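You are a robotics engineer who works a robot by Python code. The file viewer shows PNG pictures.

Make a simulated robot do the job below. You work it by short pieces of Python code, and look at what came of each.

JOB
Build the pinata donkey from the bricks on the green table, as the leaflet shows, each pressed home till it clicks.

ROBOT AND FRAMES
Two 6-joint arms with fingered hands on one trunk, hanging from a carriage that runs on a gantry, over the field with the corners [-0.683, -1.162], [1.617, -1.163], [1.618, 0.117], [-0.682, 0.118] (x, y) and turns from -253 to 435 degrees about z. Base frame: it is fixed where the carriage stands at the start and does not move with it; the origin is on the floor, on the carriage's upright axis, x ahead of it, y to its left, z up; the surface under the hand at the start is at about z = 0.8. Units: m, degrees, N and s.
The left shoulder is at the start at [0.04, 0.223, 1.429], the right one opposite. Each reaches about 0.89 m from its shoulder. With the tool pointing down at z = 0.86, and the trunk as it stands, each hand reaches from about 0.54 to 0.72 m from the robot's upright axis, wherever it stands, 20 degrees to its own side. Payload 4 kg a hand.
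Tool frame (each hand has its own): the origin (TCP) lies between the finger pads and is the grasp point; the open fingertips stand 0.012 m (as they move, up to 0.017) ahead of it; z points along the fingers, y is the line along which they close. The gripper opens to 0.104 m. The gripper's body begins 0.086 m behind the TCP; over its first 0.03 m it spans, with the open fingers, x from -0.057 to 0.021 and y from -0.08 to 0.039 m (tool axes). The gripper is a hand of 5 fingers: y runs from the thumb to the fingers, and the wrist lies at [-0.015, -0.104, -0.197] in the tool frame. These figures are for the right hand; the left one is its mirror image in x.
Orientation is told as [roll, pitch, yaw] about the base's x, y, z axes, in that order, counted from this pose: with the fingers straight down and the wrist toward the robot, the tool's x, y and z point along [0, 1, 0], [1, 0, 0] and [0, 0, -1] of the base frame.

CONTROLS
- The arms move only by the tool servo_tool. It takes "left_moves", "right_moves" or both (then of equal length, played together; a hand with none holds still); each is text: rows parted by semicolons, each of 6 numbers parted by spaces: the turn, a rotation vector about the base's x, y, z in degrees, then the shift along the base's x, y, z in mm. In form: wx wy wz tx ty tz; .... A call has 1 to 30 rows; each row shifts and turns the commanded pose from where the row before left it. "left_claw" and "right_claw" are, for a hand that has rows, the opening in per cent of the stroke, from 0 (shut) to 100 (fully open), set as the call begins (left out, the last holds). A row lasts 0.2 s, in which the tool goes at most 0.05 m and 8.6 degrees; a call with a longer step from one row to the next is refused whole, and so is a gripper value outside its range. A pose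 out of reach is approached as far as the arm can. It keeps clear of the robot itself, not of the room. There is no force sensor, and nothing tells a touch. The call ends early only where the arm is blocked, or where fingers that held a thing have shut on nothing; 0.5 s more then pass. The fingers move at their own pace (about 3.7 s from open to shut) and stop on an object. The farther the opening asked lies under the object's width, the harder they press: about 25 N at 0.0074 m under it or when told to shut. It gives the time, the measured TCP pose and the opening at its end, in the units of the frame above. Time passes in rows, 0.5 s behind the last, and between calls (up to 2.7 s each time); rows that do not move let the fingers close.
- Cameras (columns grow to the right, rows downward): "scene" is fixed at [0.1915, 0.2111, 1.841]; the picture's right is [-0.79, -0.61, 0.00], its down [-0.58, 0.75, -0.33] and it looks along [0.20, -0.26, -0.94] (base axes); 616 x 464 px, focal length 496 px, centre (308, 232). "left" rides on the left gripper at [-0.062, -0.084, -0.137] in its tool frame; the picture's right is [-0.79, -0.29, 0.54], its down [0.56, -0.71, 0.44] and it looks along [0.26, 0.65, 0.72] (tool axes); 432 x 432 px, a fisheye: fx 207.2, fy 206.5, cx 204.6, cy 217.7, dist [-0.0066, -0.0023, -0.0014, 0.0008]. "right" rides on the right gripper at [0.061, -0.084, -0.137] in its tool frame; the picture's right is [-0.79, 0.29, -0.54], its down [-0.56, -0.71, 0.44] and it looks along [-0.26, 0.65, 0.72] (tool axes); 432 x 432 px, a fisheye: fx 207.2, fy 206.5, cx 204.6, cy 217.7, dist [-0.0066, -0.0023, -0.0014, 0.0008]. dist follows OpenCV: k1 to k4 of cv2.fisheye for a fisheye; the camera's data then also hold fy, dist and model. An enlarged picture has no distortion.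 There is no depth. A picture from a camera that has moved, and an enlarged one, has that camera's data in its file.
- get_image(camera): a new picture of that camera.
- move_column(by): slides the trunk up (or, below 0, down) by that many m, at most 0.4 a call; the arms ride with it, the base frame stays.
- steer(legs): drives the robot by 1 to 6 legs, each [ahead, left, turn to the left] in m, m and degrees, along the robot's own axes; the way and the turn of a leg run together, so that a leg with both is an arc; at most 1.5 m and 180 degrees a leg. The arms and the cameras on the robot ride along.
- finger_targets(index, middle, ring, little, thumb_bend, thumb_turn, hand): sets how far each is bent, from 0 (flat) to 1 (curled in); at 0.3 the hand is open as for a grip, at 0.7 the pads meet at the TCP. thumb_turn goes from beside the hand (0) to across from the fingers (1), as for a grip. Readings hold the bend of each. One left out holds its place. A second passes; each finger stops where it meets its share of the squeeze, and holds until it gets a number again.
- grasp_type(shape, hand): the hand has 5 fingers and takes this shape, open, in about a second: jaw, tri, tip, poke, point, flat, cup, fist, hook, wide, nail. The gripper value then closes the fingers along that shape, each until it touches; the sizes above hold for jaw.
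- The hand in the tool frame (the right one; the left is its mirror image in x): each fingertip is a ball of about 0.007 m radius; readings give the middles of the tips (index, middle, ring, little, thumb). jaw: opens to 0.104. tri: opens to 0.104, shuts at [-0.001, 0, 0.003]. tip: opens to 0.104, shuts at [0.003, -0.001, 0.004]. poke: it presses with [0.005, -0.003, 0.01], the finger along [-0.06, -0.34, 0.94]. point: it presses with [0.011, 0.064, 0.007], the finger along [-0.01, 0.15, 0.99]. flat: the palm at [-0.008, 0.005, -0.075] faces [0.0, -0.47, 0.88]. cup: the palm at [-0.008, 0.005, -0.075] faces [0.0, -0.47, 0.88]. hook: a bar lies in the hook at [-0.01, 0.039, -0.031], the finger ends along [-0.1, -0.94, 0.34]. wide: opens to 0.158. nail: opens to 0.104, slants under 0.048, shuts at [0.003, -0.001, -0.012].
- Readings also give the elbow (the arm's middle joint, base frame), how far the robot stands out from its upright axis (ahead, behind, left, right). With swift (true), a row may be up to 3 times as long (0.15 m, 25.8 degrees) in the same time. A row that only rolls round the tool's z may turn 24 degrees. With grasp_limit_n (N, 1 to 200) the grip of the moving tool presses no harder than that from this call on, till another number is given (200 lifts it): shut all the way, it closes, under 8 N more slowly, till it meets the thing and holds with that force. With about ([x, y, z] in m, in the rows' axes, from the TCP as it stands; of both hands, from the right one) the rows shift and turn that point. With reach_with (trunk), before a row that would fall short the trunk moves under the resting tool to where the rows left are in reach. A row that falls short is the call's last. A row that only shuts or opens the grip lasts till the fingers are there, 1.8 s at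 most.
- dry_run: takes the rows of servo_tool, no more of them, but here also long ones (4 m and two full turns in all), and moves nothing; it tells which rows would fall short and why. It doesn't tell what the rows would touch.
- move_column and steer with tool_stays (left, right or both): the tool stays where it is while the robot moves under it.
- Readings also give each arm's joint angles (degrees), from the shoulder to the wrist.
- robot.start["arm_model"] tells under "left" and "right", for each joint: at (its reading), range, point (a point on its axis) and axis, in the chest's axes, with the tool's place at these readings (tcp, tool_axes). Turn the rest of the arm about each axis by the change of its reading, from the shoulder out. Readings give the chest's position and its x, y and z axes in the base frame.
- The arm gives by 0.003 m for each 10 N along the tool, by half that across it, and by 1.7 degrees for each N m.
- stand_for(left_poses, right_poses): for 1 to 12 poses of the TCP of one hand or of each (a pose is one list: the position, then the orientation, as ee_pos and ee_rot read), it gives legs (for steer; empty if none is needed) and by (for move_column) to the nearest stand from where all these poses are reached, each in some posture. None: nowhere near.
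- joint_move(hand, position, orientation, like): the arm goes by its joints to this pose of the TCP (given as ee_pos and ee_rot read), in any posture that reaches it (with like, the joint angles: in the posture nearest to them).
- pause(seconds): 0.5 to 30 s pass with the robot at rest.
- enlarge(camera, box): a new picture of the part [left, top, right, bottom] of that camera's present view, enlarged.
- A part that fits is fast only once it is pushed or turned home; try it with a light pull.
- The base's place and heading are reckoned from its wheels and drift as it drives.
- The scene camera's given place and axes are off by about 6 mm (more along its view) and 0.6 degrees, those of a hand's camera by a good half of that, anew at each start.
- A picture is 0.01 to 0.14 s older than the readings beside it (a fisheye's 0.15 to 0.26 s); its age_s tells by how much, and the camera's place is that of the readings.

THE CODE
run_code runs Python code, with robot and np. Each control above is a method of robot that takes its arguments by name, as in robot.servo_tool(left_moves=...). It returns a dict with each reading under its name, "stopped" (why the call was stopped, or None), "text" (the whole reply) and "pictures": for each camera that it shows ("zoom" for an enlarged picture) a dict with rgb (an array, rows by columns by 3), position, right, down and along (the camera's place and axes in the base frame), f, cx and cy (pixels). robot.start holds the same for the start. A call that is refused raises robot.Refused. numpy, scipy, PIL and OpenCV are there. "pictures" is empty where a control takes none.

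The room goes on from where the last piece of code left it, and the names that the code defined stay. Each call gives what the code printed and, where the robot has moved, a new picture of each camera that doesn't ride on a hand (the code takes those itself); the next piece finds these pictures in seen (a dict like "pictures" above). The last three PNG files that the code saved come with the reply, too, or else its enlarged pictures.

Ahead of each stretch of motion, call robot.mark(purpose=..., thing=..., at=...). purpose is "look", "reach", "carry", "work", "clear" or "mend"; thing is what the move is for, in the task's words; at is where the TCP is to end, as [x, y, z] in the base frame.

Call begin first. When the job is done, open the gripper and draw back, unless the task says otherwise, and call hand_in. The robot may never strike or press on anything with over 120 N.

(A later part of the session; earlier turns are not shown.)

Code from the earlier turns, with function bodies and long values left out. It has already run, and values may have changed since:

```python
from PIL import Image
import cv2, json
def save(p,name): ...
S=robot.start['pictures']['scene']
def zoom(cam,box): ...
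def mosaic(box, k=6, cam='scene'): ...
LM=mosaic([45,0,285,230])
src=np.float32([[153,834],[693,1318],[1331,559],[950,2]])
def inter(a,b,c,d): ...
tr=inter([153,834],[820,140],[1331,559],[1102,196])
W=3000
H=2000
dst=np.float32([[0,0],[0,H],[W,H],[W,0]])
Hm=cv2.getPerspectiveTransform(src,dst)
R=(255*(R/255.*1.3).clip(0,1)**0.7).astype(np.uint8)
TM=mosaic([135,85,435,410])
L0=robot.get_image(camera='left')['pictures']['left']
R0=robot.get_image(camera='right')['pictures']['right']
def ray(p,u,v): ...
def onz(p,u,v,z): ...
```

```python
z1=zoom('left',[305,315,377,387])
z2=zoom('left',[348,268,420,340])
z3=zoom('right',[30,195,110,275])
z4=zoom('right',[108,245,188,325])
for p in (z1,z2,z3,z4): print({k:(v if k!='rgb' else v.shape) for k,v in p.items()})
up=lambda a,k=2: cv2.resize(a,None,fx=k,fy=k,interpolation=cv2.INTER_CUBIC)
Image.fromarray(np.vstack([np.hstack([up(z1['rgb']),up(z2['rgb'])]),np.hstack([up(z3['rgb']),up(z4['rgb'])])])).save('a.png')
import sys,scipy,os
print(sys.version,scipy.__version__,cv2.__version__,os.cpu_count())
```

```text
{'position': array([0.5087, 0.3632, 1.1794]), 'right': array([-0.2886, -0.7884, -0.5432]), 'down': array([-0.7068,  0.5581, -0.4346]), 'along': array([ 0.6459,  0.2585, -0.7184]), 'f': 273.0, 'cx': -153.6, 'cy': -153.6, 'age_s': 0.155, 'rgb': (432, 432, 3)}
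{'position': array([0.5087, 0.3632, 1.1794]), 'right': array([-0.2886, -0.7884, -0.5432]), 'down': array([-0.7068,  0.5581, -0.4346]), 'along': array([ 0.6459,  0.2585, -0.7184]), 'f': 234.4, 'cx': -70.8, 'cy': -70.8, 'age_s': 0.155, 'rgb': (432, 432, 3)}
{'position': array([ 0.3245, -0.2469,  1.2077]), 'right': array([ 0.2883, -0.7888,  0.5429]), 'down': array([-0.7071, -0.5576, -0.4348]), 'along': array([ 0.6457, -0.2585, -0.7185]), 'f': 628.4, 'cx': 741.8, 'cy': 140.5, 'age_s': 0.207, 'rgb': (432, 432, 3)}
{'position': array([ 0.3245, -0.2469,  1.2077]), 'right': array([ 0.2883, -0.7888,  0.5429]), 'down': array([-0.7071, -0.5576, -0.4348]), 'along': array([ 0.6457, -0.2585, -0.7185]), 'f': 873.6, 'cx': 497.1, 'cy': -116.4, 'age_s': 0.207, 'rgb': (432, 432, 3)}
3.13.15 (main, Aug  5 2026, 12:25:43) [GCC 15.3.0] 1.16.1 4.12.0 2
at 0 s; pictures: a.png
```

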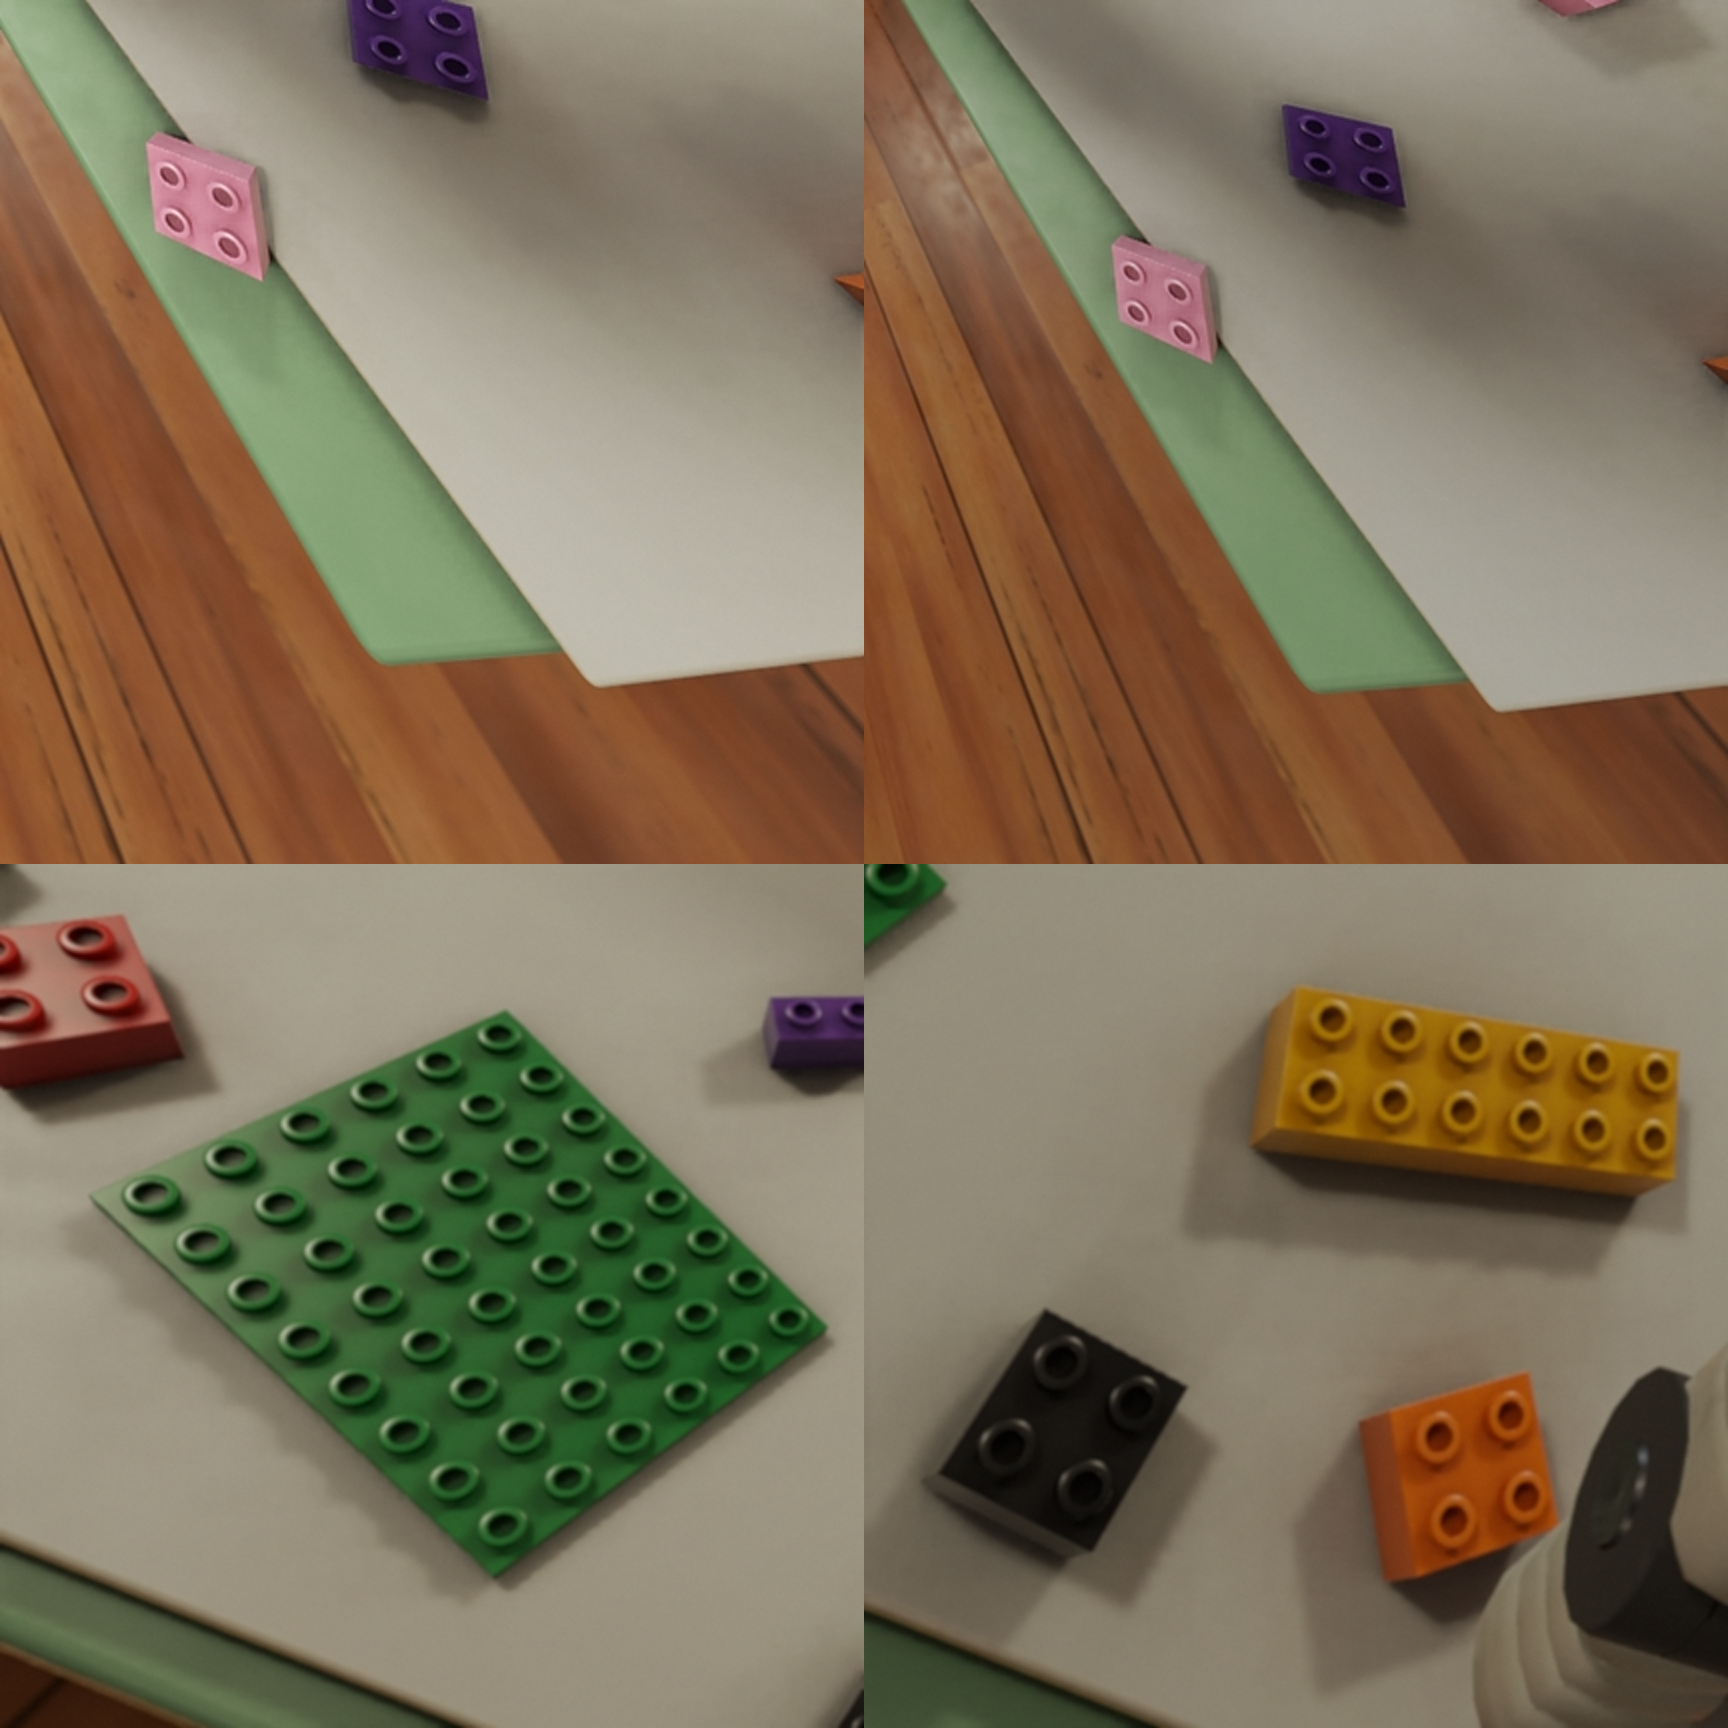

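```python
lib=r'''
from scipy.spatial.transform import Rotation as Rot
from scipy.optimize import least_squares
from scipy.ndimage import map_coordinates
np.set_printoptions(suppress=True,precision=4,linewidth=170)
G=dict(P=0.016,H=0.0192,ro=0.0047,ri=0.003,hs=0.0044,gap=0.0002,Hp=0.0064,Hb=0.003)
KIND=dict(base=(8,6,'Hb'),b22=(2,2,'H'),b62=(6,2,'H'),b42=(4,2,'H'),b32=(3,2,'H'),b12=(1,2,'H'),p22=(2,2,'Hp'),slope=(2,2,'H'))
def T_(R=np.eye(3),t=(0,0,0)):
    T=np.eye(4);T[:3,:3]=R;T[:3,3]=t;return T
def Rz(d): return Rot.from_euler('z',d,degrees=True).as_matrix()
def Rx(d): return Rot.from_euler('x',d,degrees=True).as_matrix()
def Ry(d): return Rot.from_euler('y',d,degrees=True).as_matrix()
def ex(v): return T_(Rot.from_rotvec(v[:3]).as_matrix(),v[3:6])
inv=np.linalg.inv
def eul(T): return Rot.from_matrix(T[:3,:3]).as_euler('xyz',degrees=True)
def show(T): return 'pos %s rpy %s'%(np.round(T[:3,3]*1000,2),np.round(eul(T),2))
def ap(T,P): return np.asarray(P)@T[:3,:3].T+T[:3,3]
def orth(R):
    U,_,V=np.linalg.svd(R);return U@V
def camT(p): return T_(orth(np.array([p['right'],p['down'],p['along']]).T),p['position'])
def studs(kind,g=None):
    g=g or G;nx,ny,h=KIND[kind];H=g[h]
    s=[((i-(nx-1)/2)*g['P'],(j-(ny-1)/2)*g['P'],H) for i in range(nx) for j in range(ny)]
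    if kind=='slope': s=[q for q in s if q[0]<0]
    return np.array(s)
def model(kind,g=None):
    # sample points, tangents, type (0 top edge,1 upright,2 bottom,3 stud outer,4 stud inner)
    g=g or G;nx,ny,h=KIND[kind];H=g[h];a=(nx*g['P']-g['gap'])/2;b=(ny*g['P']-g['gap'])/2
    Pn=[];Tn=[];Ty=[]
    def seg(p,q,n,ty):
        p=np.array(p,float);q=np.array(q,float);t=(q-p)/np.linalg.norm(q-p)
        for s in np.linspace(0,1,n+2)[1:-1]: Pn.append(p+s*(q-p));Tn.append(t);Ty.append(ty)
    m=8
    for sy in(-1,1): seg((-a,sy*b,0),(a,sy*b,0),m*nx,2)
    for sx in(-1,1): seg((sx*a,-b,0),(sx*a,b,0),m*ny,2)
    if kind!='slope':
        for sy in(-1,1): seg((-a,sy*b,H),(a,sy*b,H),m*nx,0)
        for sx in(-1,1): seg((sx*a,-b,H),(sx*a,b,H),m*ny,0)
        for sx in(-1,1):
            for sy in(-1,1): seg((sx*a,sy*b,0),(sx*a,sy*b,H),9 if h=='H' else 2,1)
    else:
        l=g.get('lip',0.0064)
        seg((-a,-b,H),(-a,b,H),16,0);seg((0,-b,H),(0,b,H),16,0);seg((a,-b,l),(a,b,l),16,0)
        for sy in(-1,1):
            seg((-a,sy*b,H),(0,sy*b,H),8,0);seg((0,sy*b,H),(a,sy*b,l),10,0);seg((a,sy*b,0),(a,sy*b,l),3,1);seg((-a,sy*b,0),(-a,sy*b,H),9,1)
    an=np.linspace(0,2*np.pi,16,endpoint=False)
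    for c in studs(kind,g):
        for r,ty in((g['ro'],3),(g['ri'],4)):
            for t in an:
                Pn.append(c+[r*np.cos(t),r*np.sin(t),g['hs']]);Tn.append([-np.sin(t),np.cos(t),0]);Ty.append(ty)
    return np.array(Pn),np.array(Tn),np.array(Ty)
def inside(kind,Q,m=0.0,ms=0.0):
    nx,ny,h=KIND[kind];H=G[h];a=(nx*G['P']-G['gap'])/2;b=(ny*G['P']-G['gap'])/2
    x,y,z=Q[...,0],Q[...,1],Q[...,2]
    foot=(abs(x)<a+m)&(abs(y)<b+m)
    r=foot&(z>-m)&(z<H+m)
    if kind=='slope': r&=z<H+m-x*(H-G.get('lip',0.0064))/a
    u=(x+nx*G['P']/2)%G['P']-G['P']/2;v=(y+ny*G['P']/2)%G['P']-G['P']/2
    s=foot&(np.hypot(u,v)<G['ro']+ms)&(z>=H)&(z<H+G['hs']-1e-5)
    if kind=='slope': s&=x<0
    return r|s
def visible(kind,T,C,Pn,others=()):
    o=ap(inv(T),C[:3,3]);d=o-Pn;d/=np.linalg.norm(d,axis=1)[:,None]
    s=np.r_[np.arange(0.0002,0.003,0.0003),np.arange(0.003,0.02,0.0007)]
    v=~inside(kind,Pn[:,None]+d[:,None]*s[None,:,None],-1e-6,0.0003).any(1)
    s=np.arange(0.0006,0.16,0.0012)
    for k2,T2 in others:
        Q=ap(inv(T2)@T,Pn[:,None]+d[:,None]*s[None,:,None])
        v&=~inside(k2,Q,-1e-5,0.0003).any(1)
    return v
def proj(p,C,X):
    Q=ap(inv(C),X);return np.stack([p['cx']+PO+p['f']*Q[...,0]/Q[...,2],p['cy']+PO+p['f']*Q[...,1]/Q[...,2]],-1)
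PO=-0.5
def fimg(p):
    if 'fi' not in p: p['fi']=cv2.GaussianBlur(np.sqrt(p['rgb'].astype(np.float32)+4)*16,(0,0),0.8)
    return p['fi']
def search(p,C,kind,T,rng=5,others=(),types=(0,1,2,3,4),thr=2.0,mask=None):
    Pn,Tn,Ty=model(kind)
    v=visible(kind,T,C,Pn,others)&np.isin(Ty,types)
    uv=proj(p,C,ap(T,Pn));t=proj(p,C,ap(T,Pn+1e-4*Tn))-uv
    ln=np.linalg.norm(t,axis=1);t/=ln[:,None];n=np.stack([-t[:,1],t[:,0]],1)
    h,w=p['rgb'].shape[:2]
    v&=(uv[:,0]>rng+2)&(uv[:,1]>rng+2)&(uv[:,0]<w-rng-3)&(uv[:,1]<h-rng-3)&(ln>0.25*ln.max())
    idx=np.where(v)[0]
    if mask is not None and len(idx): idx=idx[mask[uv[idx,1].round().astype(int),uv[idx,0].round().astype(int)]]
    if len(idx)==0: return idx,np.zeros((0,2)),np.zeros((0,2)),np.zeros(0)
    s=np.arange(-rng-0.5,rng+0.51,0.25)
    Q=uv[idx,None]+n[idx,None]*s[None,:,None];I=fimg(p)
    pr=np.stack([map_coordinates(I[...,c],[Q[...,1],Q[...,0]],order=1,mode='nearest') for c in range(3)],-1)
    g=np.linalg.norm(pr[:,4:]-pr[:,:-4],axis=-1);s=s[2:-2]
    pk=np.zeros_like(g,bool);pk[:,1:-1]=(g[:,1:-1]>=g[:,:-2])&(g[:,1:-1]>=g[:,2:])
    sc=g*pk*np.exp(-0.5*(s/(0.7*rng))**2);j=sc.argmax(1);r=np.arange(len(idx));gm=g[r,j]
    ok=(sc[r,j]>0)&(gm>thr)
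    W=np.clip(g-0.7*gm[:,None],0,None)*(abs(s[None]-s[j][:,None])<=1.5)+1e-9
    sj=(W*s).sum(1)/W.sum(1)
    q=uv[idx]+n[idx]*sj[:,None]
    return idx[ok],q[ok],n[idx][ok],np.clip(gm[ok]/10,0.25,1)
def draw(p,C,items,k=2,crop=None,gain=1.0):
    im=p['rgb']
    if gain!=1: im=(255*(im/255.)**(1/gain)).astype(np.uint8)
    im=cv2.resize(im,None,fx=k,fy=k,interpolation=cv2.INTER_CUBIC)
    for i,(kind,T) in enumerate(items):
        Pn,Tn,Ty=model(kind);v=visible(kind,T,C,Pn,[o for j,o in enumerate(items) if j!=i and np.linalg.norm(o[1][:3,3]-T[:3,3])<0.15])
        for u in proj(p,C,ap(T,Pn[v])):
            if abs(u).max()<5000: cv2.circle(im,(int(((u[0]+.5)*k-.5)*16),int(((u[1]+.5)*k-.5)*16)),18,(0,255,255),-1,cv2.LINE_AA,4)
    return im
def tile(ims,n=3,name='a.png'):
    h=max(i.shape[0] for i in ims);w=max(i.shape[1] for i in ims);m=(len(ims)+n-1)//n
    o=np.zeros((h*m,w*min(n,len(ims)),3),np.uint8)
    for i,a in enumerate(ims): o[i//n*h:i//n*h+a.shape[0],i%n*w:i%n*w+a.shape[1]]=a
    Image.fromarray(o).save(name)
def fishproj(C,X):
    Q=ap(inv(C),X);r=np.hypot(Q[...,0],Q[...,1]);t=np.arctan2(r,Q[...,2]);k=[-0.0066,-0.0023,-0.0014,0.0008]
    td=t*(1+k[0]*t**2+k[1]*t**4+k[2]*t**6+k[3]*t**8)
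    return np.stack([204.6+207.2*td*Q[...,0]/r,217.7+206.5*td*Q[...,1]/r],-1)
'''
exec(lib)
CS=camT(S)
clicks=dict(base=('base',[(922,674),(1158,509),(1290,662),(1052,834)]),
 yellow=('b62',[(1270,302),(1321,131),(1360,140),(1310,312)]),
 pinkR=('b22',[(1581,125),(1622,122),(1628,157),(1586,160)]),
 orange=('b22',[(1495,244),(1536,243),(1540,278),(1498,279)]),
 black=('b22',[(1428,441),(1453,411),(1488,435),(1463,465)]),
 ear=('b12',[(900,441),(904,479)]),
 red=('b22',[(880,860),(923,846),(938,885),(896,900)]),
 white=('b32',[(790,942),(866,987),(842,1024),(765,979)]),
 blue=('b42',[(938,1185),(999,1064),(1040,1083),(980,1204)]),
 slope=('slope',[(467,1209),(499,1173)]),
 saddle=('p22',[(286,1498),(332,1488),(339,1534),(292,1545)]),
 tail=('b12',[(610,1529),(577,1567)]),
 pinkL=('b22',[(117,1806),(160,1791),(175,1840),(132,1855)]))
ZT=0.811
B={};K={}
for n,(k,c) in clicks.items():
    P=np.array([onz(TM,*q,ZT+G[KIND[k][2]]+G['hs']) for q in c])
    if len(c)==4: d=P[1]-P[0]+P[2]-P[3];yaw=np.degrees(np.arctan2(d[1],d[0]))
    else: d=P[0]-P[1];yaw=np.degrees(np.arctan2(d[1],d[0]))-90
    B[n]=T_(Rz(yaw),[*P.mean(0)[:2],ZT]);K[n]=k;print(n,show(B[n]))
def szoom(X,C=None,half=51):
    u=proj(S,CS if C is None else C,np.array(X));hh=half*0.75
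    u=np.clip(u,[half,hh],[616-half,464-hh])
    p=zoom('scene',[u[0]-half,u[1]-hh,u[0]+half,u[1]+hh]);p['cam']='scene';return p
SZ={n:szoom(B[n][:3,3]) for n in B}
print(SZ['base']['f'])
tile([draw(SZ[n],CS,[(K[n],B[n])],k=3)[696-220:696+220,924-220:924+220] for n in B if n!='base'],4)
```

```text
base pos [ 443.62 -156.61  811.  ] rpy [   0.      0.   -104.74]
yellow pos [ 489.91 -351.23  811.  ] rpy [  0.    0.  -68.3]
pinkR pos [ 421.26 -449.61  811.  ] rpy [   0.      0.   -137.51]
orange pos [ 417.59 -384.29  811.  ] rpy [   0.      0.   -140.71]
black pos [ 391.71 -307.5   811.  ] rpy [  0.     0.   -90.65]
ear pos [ 552.22 -171.66  811.  ] rpy [   0.      0.   -136.04]
red pos [447.13 -44.11 811.  ] rpy [   0.      0.   -122.29]
white pos [447.54   8.55 811.  ] rpy [   0.      0.   -173.55]
blue pos [365.05  14.18 811.  ] rpy [  0.     0.   -77.94]
slope pos [490.92 137.32 811.  ] rpy [ 0.    0.   -1.19]
saddle pos [466.15 256.19 811.  ] rpy [   0.      0.   -129.51]
tail pos [381.78 206.21 811.  ] rpy [  0.     0.   177.88]
pinkL pos [439.2  360.72 811.  ] rpy [   0.      0.   -123.29]
2991.9
at 0 s; pictures: a.png
```

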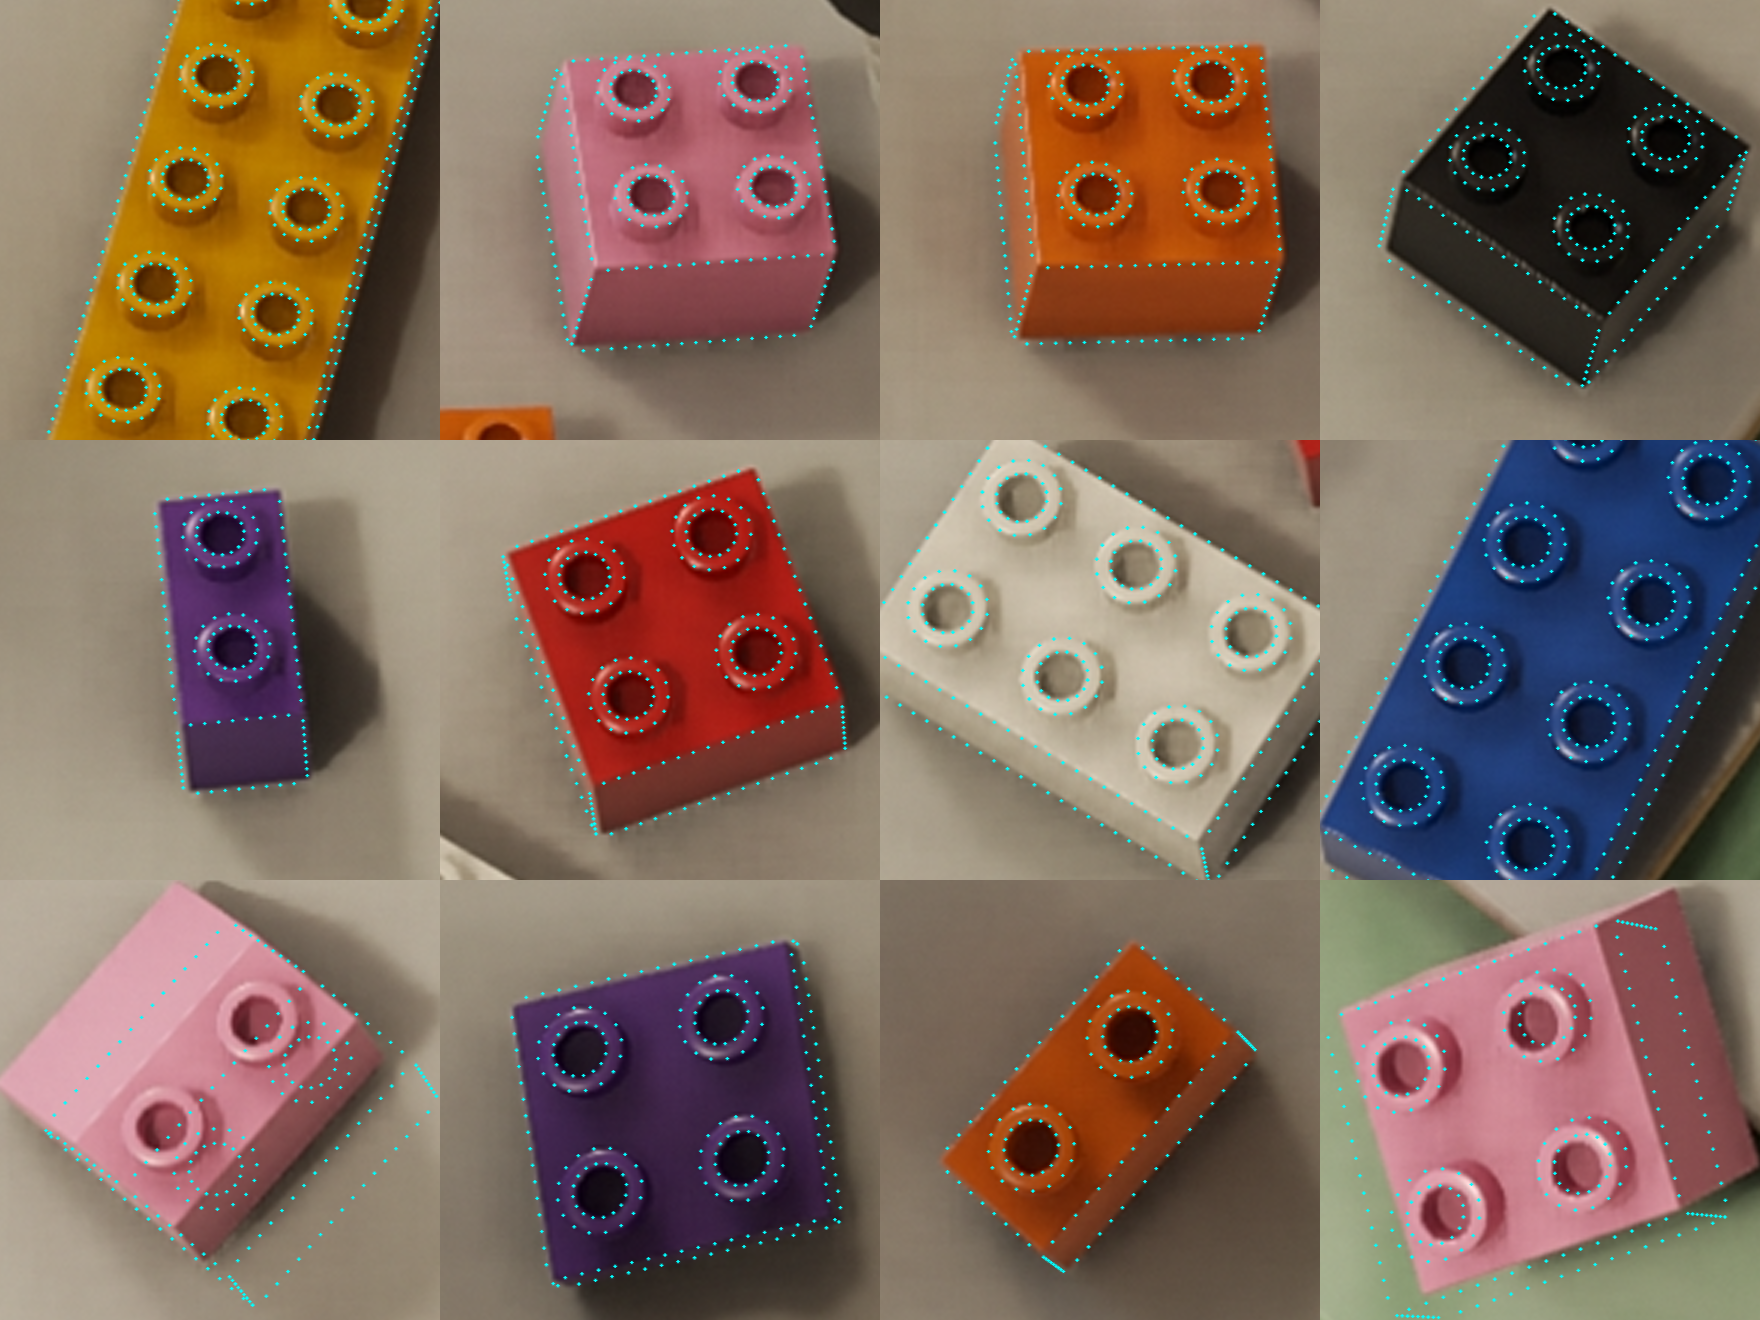

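```python
lib2=r'''
def coarse(p,C,kind,T,rng=20,others=(),mask=None):
    # best 2D shift of the model; gives the pose shifted across the view
    Pn,Tn,Ty=model(kind);v=visible(kind,T,C,Pn,others);Pn=Pn[v];Tn=Tn[v]
    uv=proj(p,C,ap(T,Pn));t=proj(p,C,ap(T,Pn+1e-4*Tn))-uv;t/=np.linalg.norm(t,axis=1)[:,None];n=np.stack([-t[:,1],t[:,0]],1)
    I=cv2.GaussianBlur(fimg(p),(0,0),1.0);gx=cv2.Sobel(I,cv2.CV_32F,1,0)/8;gy=cv2.Sobel(I,cv2.CV_32F,0,1)/8
    if mask is not None: gx=gx*mask[...,None];gy=gy*mask[...,None]
    h,w=I.shape[:2];best=(-1e9,0,0);U=uv.round().astype(int)
    for dx in range(-rng,rng+1):
        for dy in range(-rng,rng+1):
            x=U[:,0]+dx;y=U[:,1]+dy;ok=(x>=0)&(y>=0)&(x<w)&(y<h)
            a=gx[y[ok],x[ok]];b=gy[y[ok],x[ok]]
            g=np.linalg.norm(a*n[ok,:1]+b*n[ok,1:],axis=1);g2=np.linalg.norm(a*t[ok,:1]+b*t[ok,1:],axis=1)
            s=(np.minimum(g,8)-np.minimum(g2,8)).sum()
            if s>best[0]: best=(s,dx,dy)
    Z=ap(inv(C),T[:3,3])[2];T=T.copy();T[:3,3]+=C[:3,:3]@[best[1]*Z/p['f'],best[2]*Z/p['f'],0];return T
def fit(kind,T,views,rngs=(6,4,3,2.5,2),dof=(0,1,2,3,4,5),prior=None,others=(),types=(0,1,2,3,4),verbose=False):
    # views: list of (picture, camera pose); rotation about the brick's middle in world axes
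    Pn,Tn,Ty=model(kind);dof=list(dof);T0=T.copy();c=ap(T0,[0,0,G[KIND[kind][2]]*0.6]);x=np.zeros(len(dof))
    sg=np.array(prior if prior is not None else [0.3,0.3,0.3,0.02,0.02,0.02])[dof]
    def mk(x):
        v=np.zeros(6);v[dof]=x;return T_(t=c)@ex(v)@T_(t=-c)@T0
    for rng in rngs:
        T=mk(x);ob=[search(p,C,kind,T,rng,others,types,mask=p.get('mask')) for p,C in views]
        def res(x):
            T=mk(x);return np.concatenate([((proj(p,C,ap(T,Pn[o[0]]))-o[1])*o[2]).sum(1)*o[3] for (p,C),o in zip(views,ob)]+[x/sg*0.3]*16)
        s=least_squares(res,x,loss='cauchy',f_scale=max(0.5,rng/4),x_scale=np.array([.02,.02,.02,.001,.001,.001])[dof]);x=s.x
    if verbose: print('  n',[len(o[0]) for o in ob],'med',np.round(np.median(abs(s.fun[:-16*len(dof)])),3))
    return mk(x),ob
def hzoom(cam,C,X,pad=4,minw=60):
    u=fishproj(C,np.atleast_2d(X));lo=u.min(0)-pad;hi=u.max(0)+pad;c=(lo+hi)/2;h=max((hi-lo).max(),minw)/2
    c=np.clip(c,h,432-h)
    p=zoom(cam,[c[0]-h,c[1]-h,c[0]+h,c[1]+h]);p['cam']=cam;return p
def corners(kind,T):
    nx,ny,h=KIND[kind];return ap(T,[[sx*nx*.008,sy*ny*.008,z] for sx in(-1,1) for sy in(-1,1) for z in(0,G[h]+.004)])
'''
exec(lib2)
B['slope']=B['slope']@T_(t=[0.008,0,0])
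c=ap(B['pinkL'],[0,0,0.0236]);B['pinkL']=T_(t=c)@T_(Rx(-20))@T_(t=-c)@B['pinkL']
OBS=[]
CR0=camT(R0);CL0=camT(L0)
ims=[]
for n in B:
    T,ob=fit(K[n],B[n],[(SZ[n],CS)],verbose=False);OBS.append((n,SZ[n],ob[0]));print(n,show(T))
    if n=='pinkL':B[n]=T
    for cam,C in (('left',CL0),('right',CR0)):
        if n not in dict(left=['pinkL','saddle'],right=['base','yellow','orange','black','ear','red','white'])[cam]: continue
        p=hzoom(cam,C,corners(K[n],B[n]),pad=4,minw=24)
        T=coarse(p,C,K[n],B[n],30);T,ob=fit(K[n],T,[(p,C)],verbose=True);OBS.append((n,p,ob[0]));print('   ',cam,p['f'],show(T))
        ims.append(draw(p,C,[(K[n],T)],k=1.3))
tile(ims,3)
```

```text
base pos [ 443.46 -156.78  810.6 ] rpy [  -0.36   -0.47 -104.9 ]
  n [1644] med 0.655
    right 582.4 pos [ 440.56 -148.16  808.83] rpy [   1.54   -0.08 -105.11]
yellow pos [ 493.81 -359.81  797.05] rpy [ -0.75  -1.08 -68.28]
  n [453] med 0.317
    right 1406.4 pos [ 493.29 -359.2   804.34] rpy [ -0.45  -1.2  -69.2 ]
pinkR pos [ 423.65 -457.58  799.63] rpy [   0.59   -0.66 -138.29]
orange pos [ 421.06 -394.63  794.57] rpy [   0.52   -0.38 -140.68]
  n [111] med 0.412
    right 1611.6 pos [ 421.61 -388.72  804.93] rpy [  -2.59   -4.11 -142.48]
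black pos [ 394.38 -316.61  794.45] rpy [ -0.45  -1.2  -91.19]
  n [82] med 0.176
    right 1611.6 pos [ 388.14 -311.99  801.87] rpy [ -0.34   1.98 -91.55]
ear pos [ 557.77 -178.64  794.08] rpy [   0.47   -0.96 -135.74]
  n [156] med 0.248
    right 1611.6 pos [ 554.26 -162.41  800.65] rpy [  -0.37   -0.61 -136.68]
red pos [450.53 -49.3  794.94] rpy [   0.36   -2.83 -122.63]
  n [148] med 0.381
    right 1164.8 pos [446.78 -34.69 799.35] rpy [   0.36    1.39 -123.33]
white pos [450.03   6.51 801.84] rpy [   0.73   -0.12 -173.83]
  n [304] med 0.27
    right 775.7 pos [449.45  21.36 803.16] rpy [  -0.36   -0.12 -174.57]
blue pos [366.39  11.96 801.07] rpy [ -0.38  -0.71 -77.9 ]
slope pos [503.05 136.14 797.84] rpy [-0.54 -0.32 -1.14]
saddle pos [470.6  256.94 793.67] rpy [   0.06   -0.57 -128.87]
  n [104] med 0.279
    left 795.5 pos [460.67 257.48 800.65] rpy [   1.26    5.62 -129.03]
tail pos [385.3  205.78 790.87] rpy [  0.7   -0.39 177.48]
pinkL pos [444.02 356.45 793.28] rpy [  11.42  -14.89 -125.85]
  n [147] med 0.254
    left 925.6 pos [443.01 366.4  798.21] rpy [  10.78  -15.08 -126.42]
at 0 s; pictures: a.png
```

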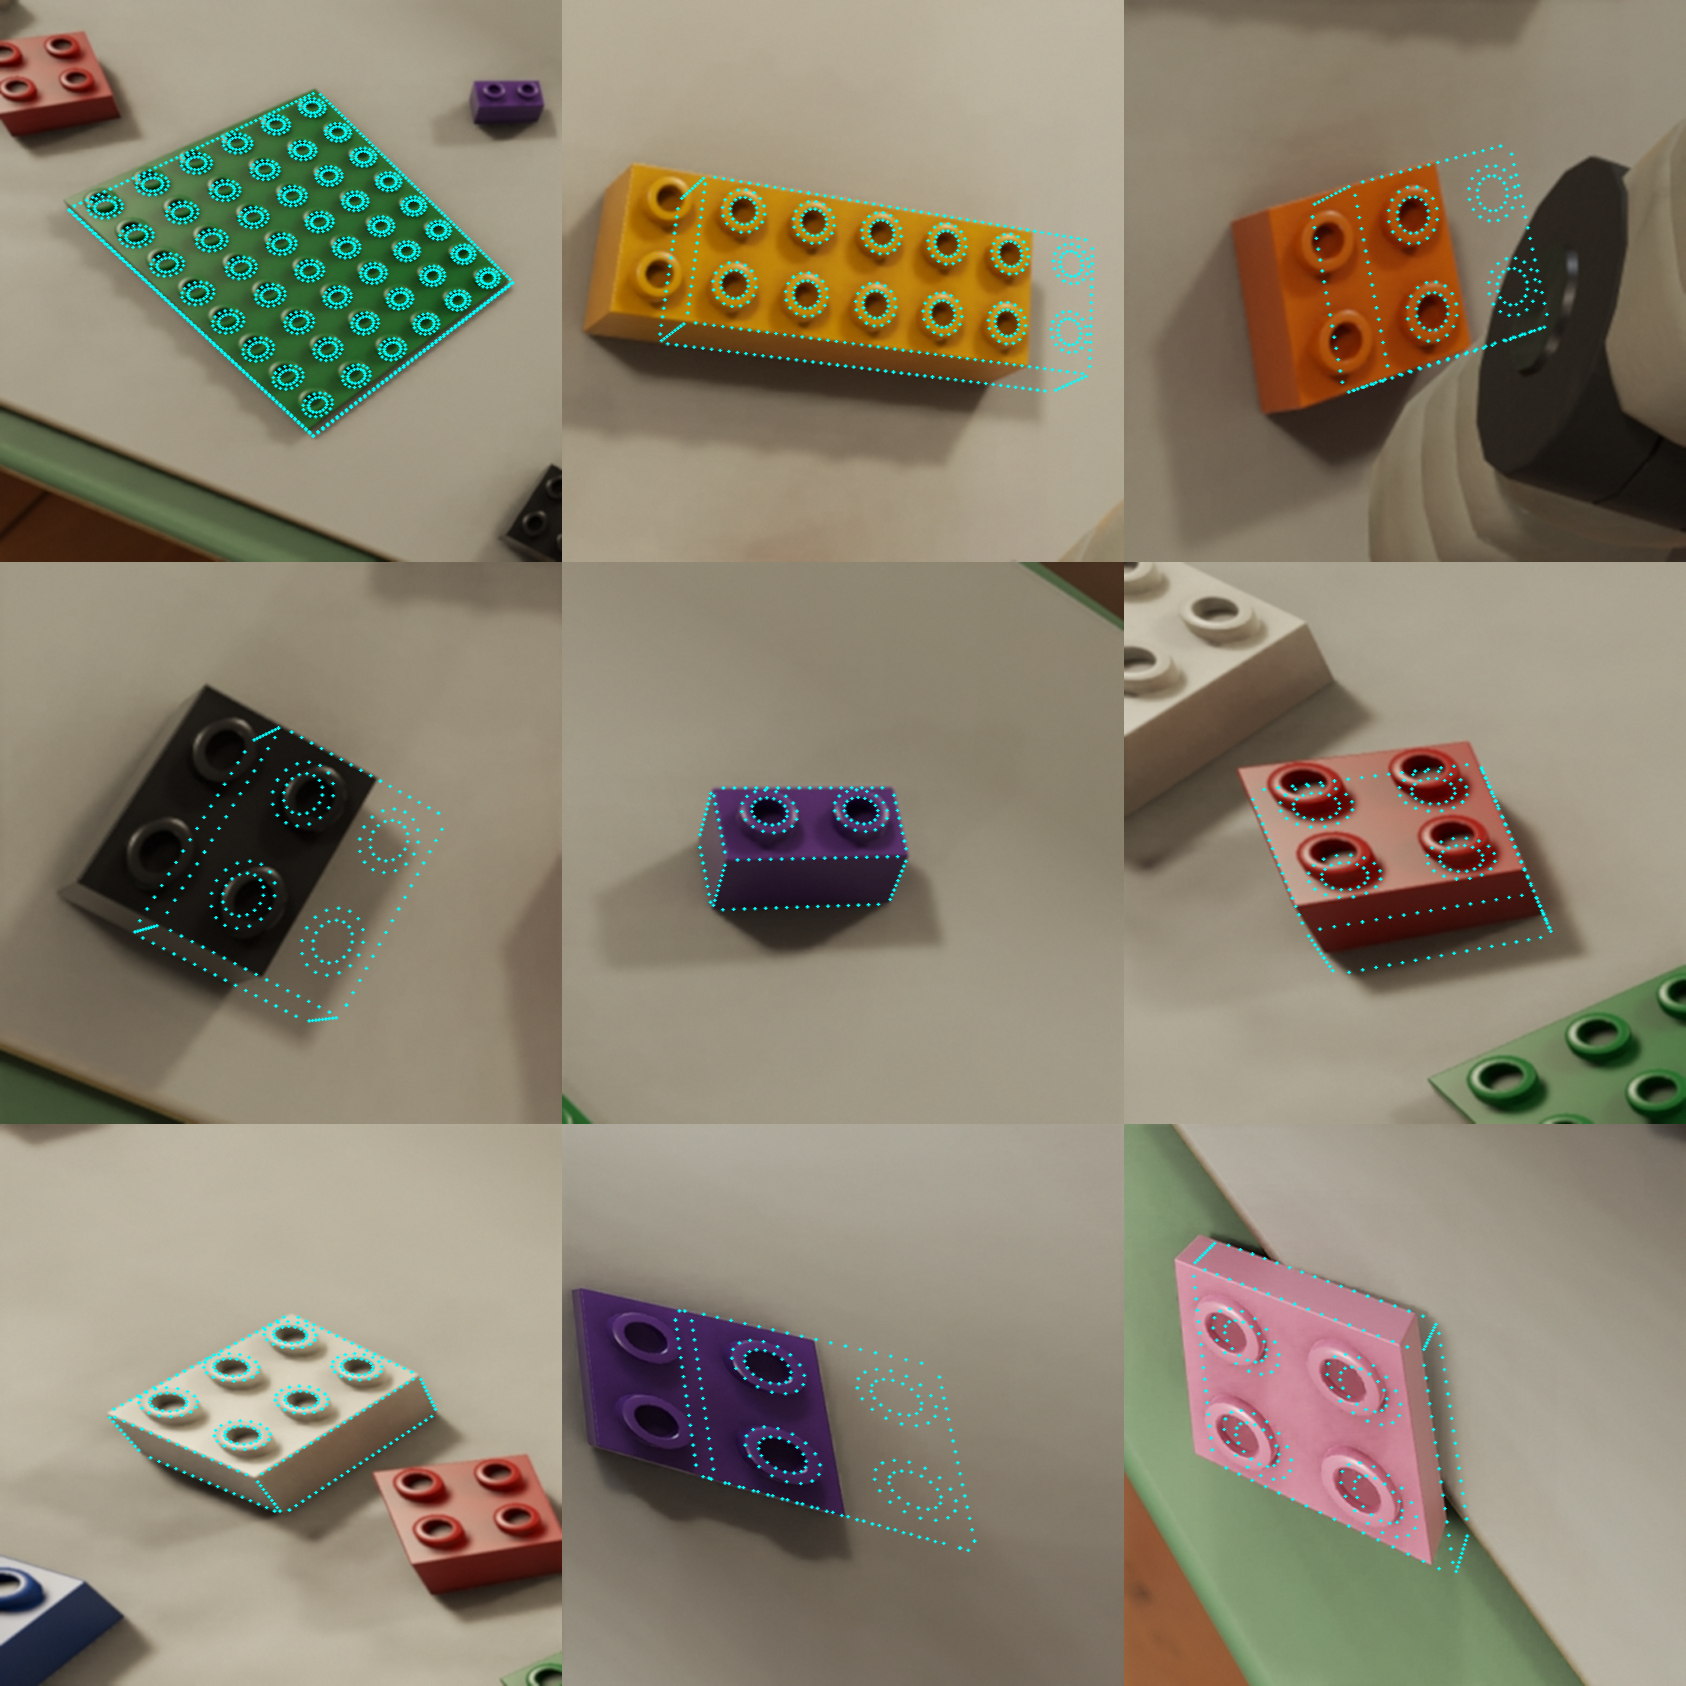

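```python
lib3=r'''
def coarse(p,C,kind,T,rng=20,others=(),mask=None,ret=False):
    Pn,Tn,Ty=model(kind);v=visible(kind,T,C,Pn,others);Pn=Pn[v];Tn=Tn[v]
    uv=proj(p,C,ap(T,Pn));t=proj(p,C,ap(T,Pn+1e-4*Tn))-uv
    bi=np.round((np.arctan2(t[:,0],-t[:,1])%np.pi)/np.pi*12).astype(int)%12
    if mask is None: mask=p.get('mask')
    if 'om' not in p:
        I=cv2.GaussianBlur(fimg(p),(0,0),1.2);gx=cv2.Sobel(I,cv2.CV_32F,1,0)/8;gy=cv2.Sobel(I,cv2.CV_32F,0,1)/8
        M=[np.sqrt(np.linalg.norm(gx*np.cos(a)+gy*np.sin(a),axis=2)+0.5).astype(np.float32) for a in np.arange(12)*np.pi/12]
        p['om']=np.array([M[i]-M[(i+6)%12] for i in range(12)],np.float16)
    M=p['om'].astype(np.float32)
    if mask is not None: M=M*mask
    M=np.pad(M,((0,0),(2*rng,2*rng),(2*rng,2*rng)));h,w=p['rgb'].shape[:2]
    acc=np.zeros((2*rng+1,2*rng+1),np.float32)
    for (x,y),b in zip(uv.round().astype(int),bi):
        if -rng<=x<w+rng and -rng<=y<h+rng: acc+=M[b,y+rng:y+3*rng+1,x+rng:x+3*rng+1]
    dy,dx=np.array(np.unravel_index(acc.argmax(),acc.shape))-rng
    Z=ap(inv(C),ap(T,[0,0,G[KIND[kind][2]]]))[2];T=T.copy();T[:3,3]+=C[:3,:3]@[dx*Z/p['f'],dy*Z/p['f'],0]
    return (T,acc.max()/len(uv)) if ret else T
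def coarse3(p,C,kind,T,rng=40,others=(),ds=(-.012,-.008,-.004,0,.004,.008,.012),yaws=(0,)):
    d=T[:3,3]-C[:3,3];d/=np.linalg.norm(d);r=[]
    for s in ds:
        for y in yaws: r.append(coarse(p,C,kind,T_(t=s*d)@T@T_(Rz(y)),rng,others,ret=True))
    return max(r,key=lambda a:a[1])[0]
'''
exec(lib3)
G.update(ri=0.0028,gap=0.0004)
ims=[];O2=[]
for n,p,o in OBS:
    C=camT(p)
    if p['cam']!='scene':
        T=coarse3(p,C,K[n],T_(t=[0,0.012,-0.005])@B[n],70)
    else: T=B[n]
    T,ob=fit(K[n],T,[(p,C)],verbose=True);O2.append((n,p,ob[0]));print('   ',n,p['cam'],p['f'],show(T))
    if p['cam']!='scene': ims.append(draw(p,C,[(K[n],T)],k=1.3))
OBS=O2
tile(ims,3)
```

```text
n [1816] med 0.227
    base scene 2991.9 pos [ 443.3  -156.57  811.22] rpy [  -0.31   -0.48 -104.91]
  n [1807] med 0.302
    base right 582.4 pos [ 440.84 -146.32  811.41] rpy [  -0.8    -0.4  -105.48]
  n [586] med 0.288
    yellow scene 2998.5 pos [ 492.82 -358.03  800.17] rpy [ -0.87  -0.92 -68.29]
  n [595] med 0.202
    yellow right 1406.4 pos [ 486.48 -343.27  806.46] rpy [ -0.31  -0.3  -68.96]
  n [248] med 0.167
    pinkR scene 2998.5 pos [ 422.41 -454.02  805.14] rpy [   0.68   -0.8  -138.3 ]
  n [245] med 0.228
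    orange scene 2998.5 pos [ 419.77 -391.24  800.43] rpy [   0.63   -0.51 -140.7 ]
  n [224] med 0.311
    orange right 1611.6 pos [ 413.26 -376.05  805.78] rpy [   0.16   -0.88 -141.42]
  n [243] med 0.199
    black scene 2998.5 pos [ 393.23 -313.65  800.31] rpy [ -0.41  -1.35 -91.22]
  n [212] med 0.343
    black right 1611.6 pos [ 388.08 -298.61  804.72] rpy [ -0.49  -0.77 -91.93]
  n [163] med 0.176
    ear scene 2991.9 pos [ 555.44 -176.23  800.64] rpy [   0.66   -1.05 -135.86]
  n [155] med 0.219
    ear right 1611.6 pos [ 552.56 -163.04  803.68] rpy [  -0.22   -0.29 -136.58]
  n [250] med 0.251
    red scene 2998.5 pos [449.17 -47.9  800.44] rpy [   0.42   -2.75 -122.63]
  n [211] med 0.374
    red right 1164.8 pos [447.92 -32.76 803.95] rpy [  -0.12    0.12 -122.88]
  n [334] med 0.123
    white scene 2998.5 pos [448.92   7.4  806.22] rpy [   0.71   -0.13 -173.84]
  n [305] med 0.183
    white right 775.7 pos [448.77  19.91 805.29] rpy [  -0.42   -0.17 -174.55]
  n [408] med 0.263
    blue scene 2991.9 pos [365.94  12.41 803.24] rpy [ -0.52  -0.57 -77.88]
  n [194] med 0.23
    slope scene 2998.5 pos [501.14 136.59 804.23] rpy [-0.56 -0.32 -1.14]
  n [214] med 0.261
    saddle scene 2991.9 pos [469.06 256.69 799.46] rpy [   0.1    -0.49 -128.91]
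  n [226] med 0.296
    saddle left 795.5 pos [469.85 269.25 801.87] rpy [  -0.63   -0.61 -129.72]
  n [128] med 0.184
    tail scene 2991.9 pos [383.99 205.96 797.71] rpy [  0.25  -0.38 177.55]
  n [243] med 0.183
    pinkL scene 2998.5 pos [442.7  355.67 798.73] rpy [  11.39  -14.82 -125.84]
  n [226] med 0.231
    pinkL left 925.6 pos [445.07 368.46 800.22] rpy [  10.86  -15.16 -126.39]
at 0 s; pictures: a.png
```

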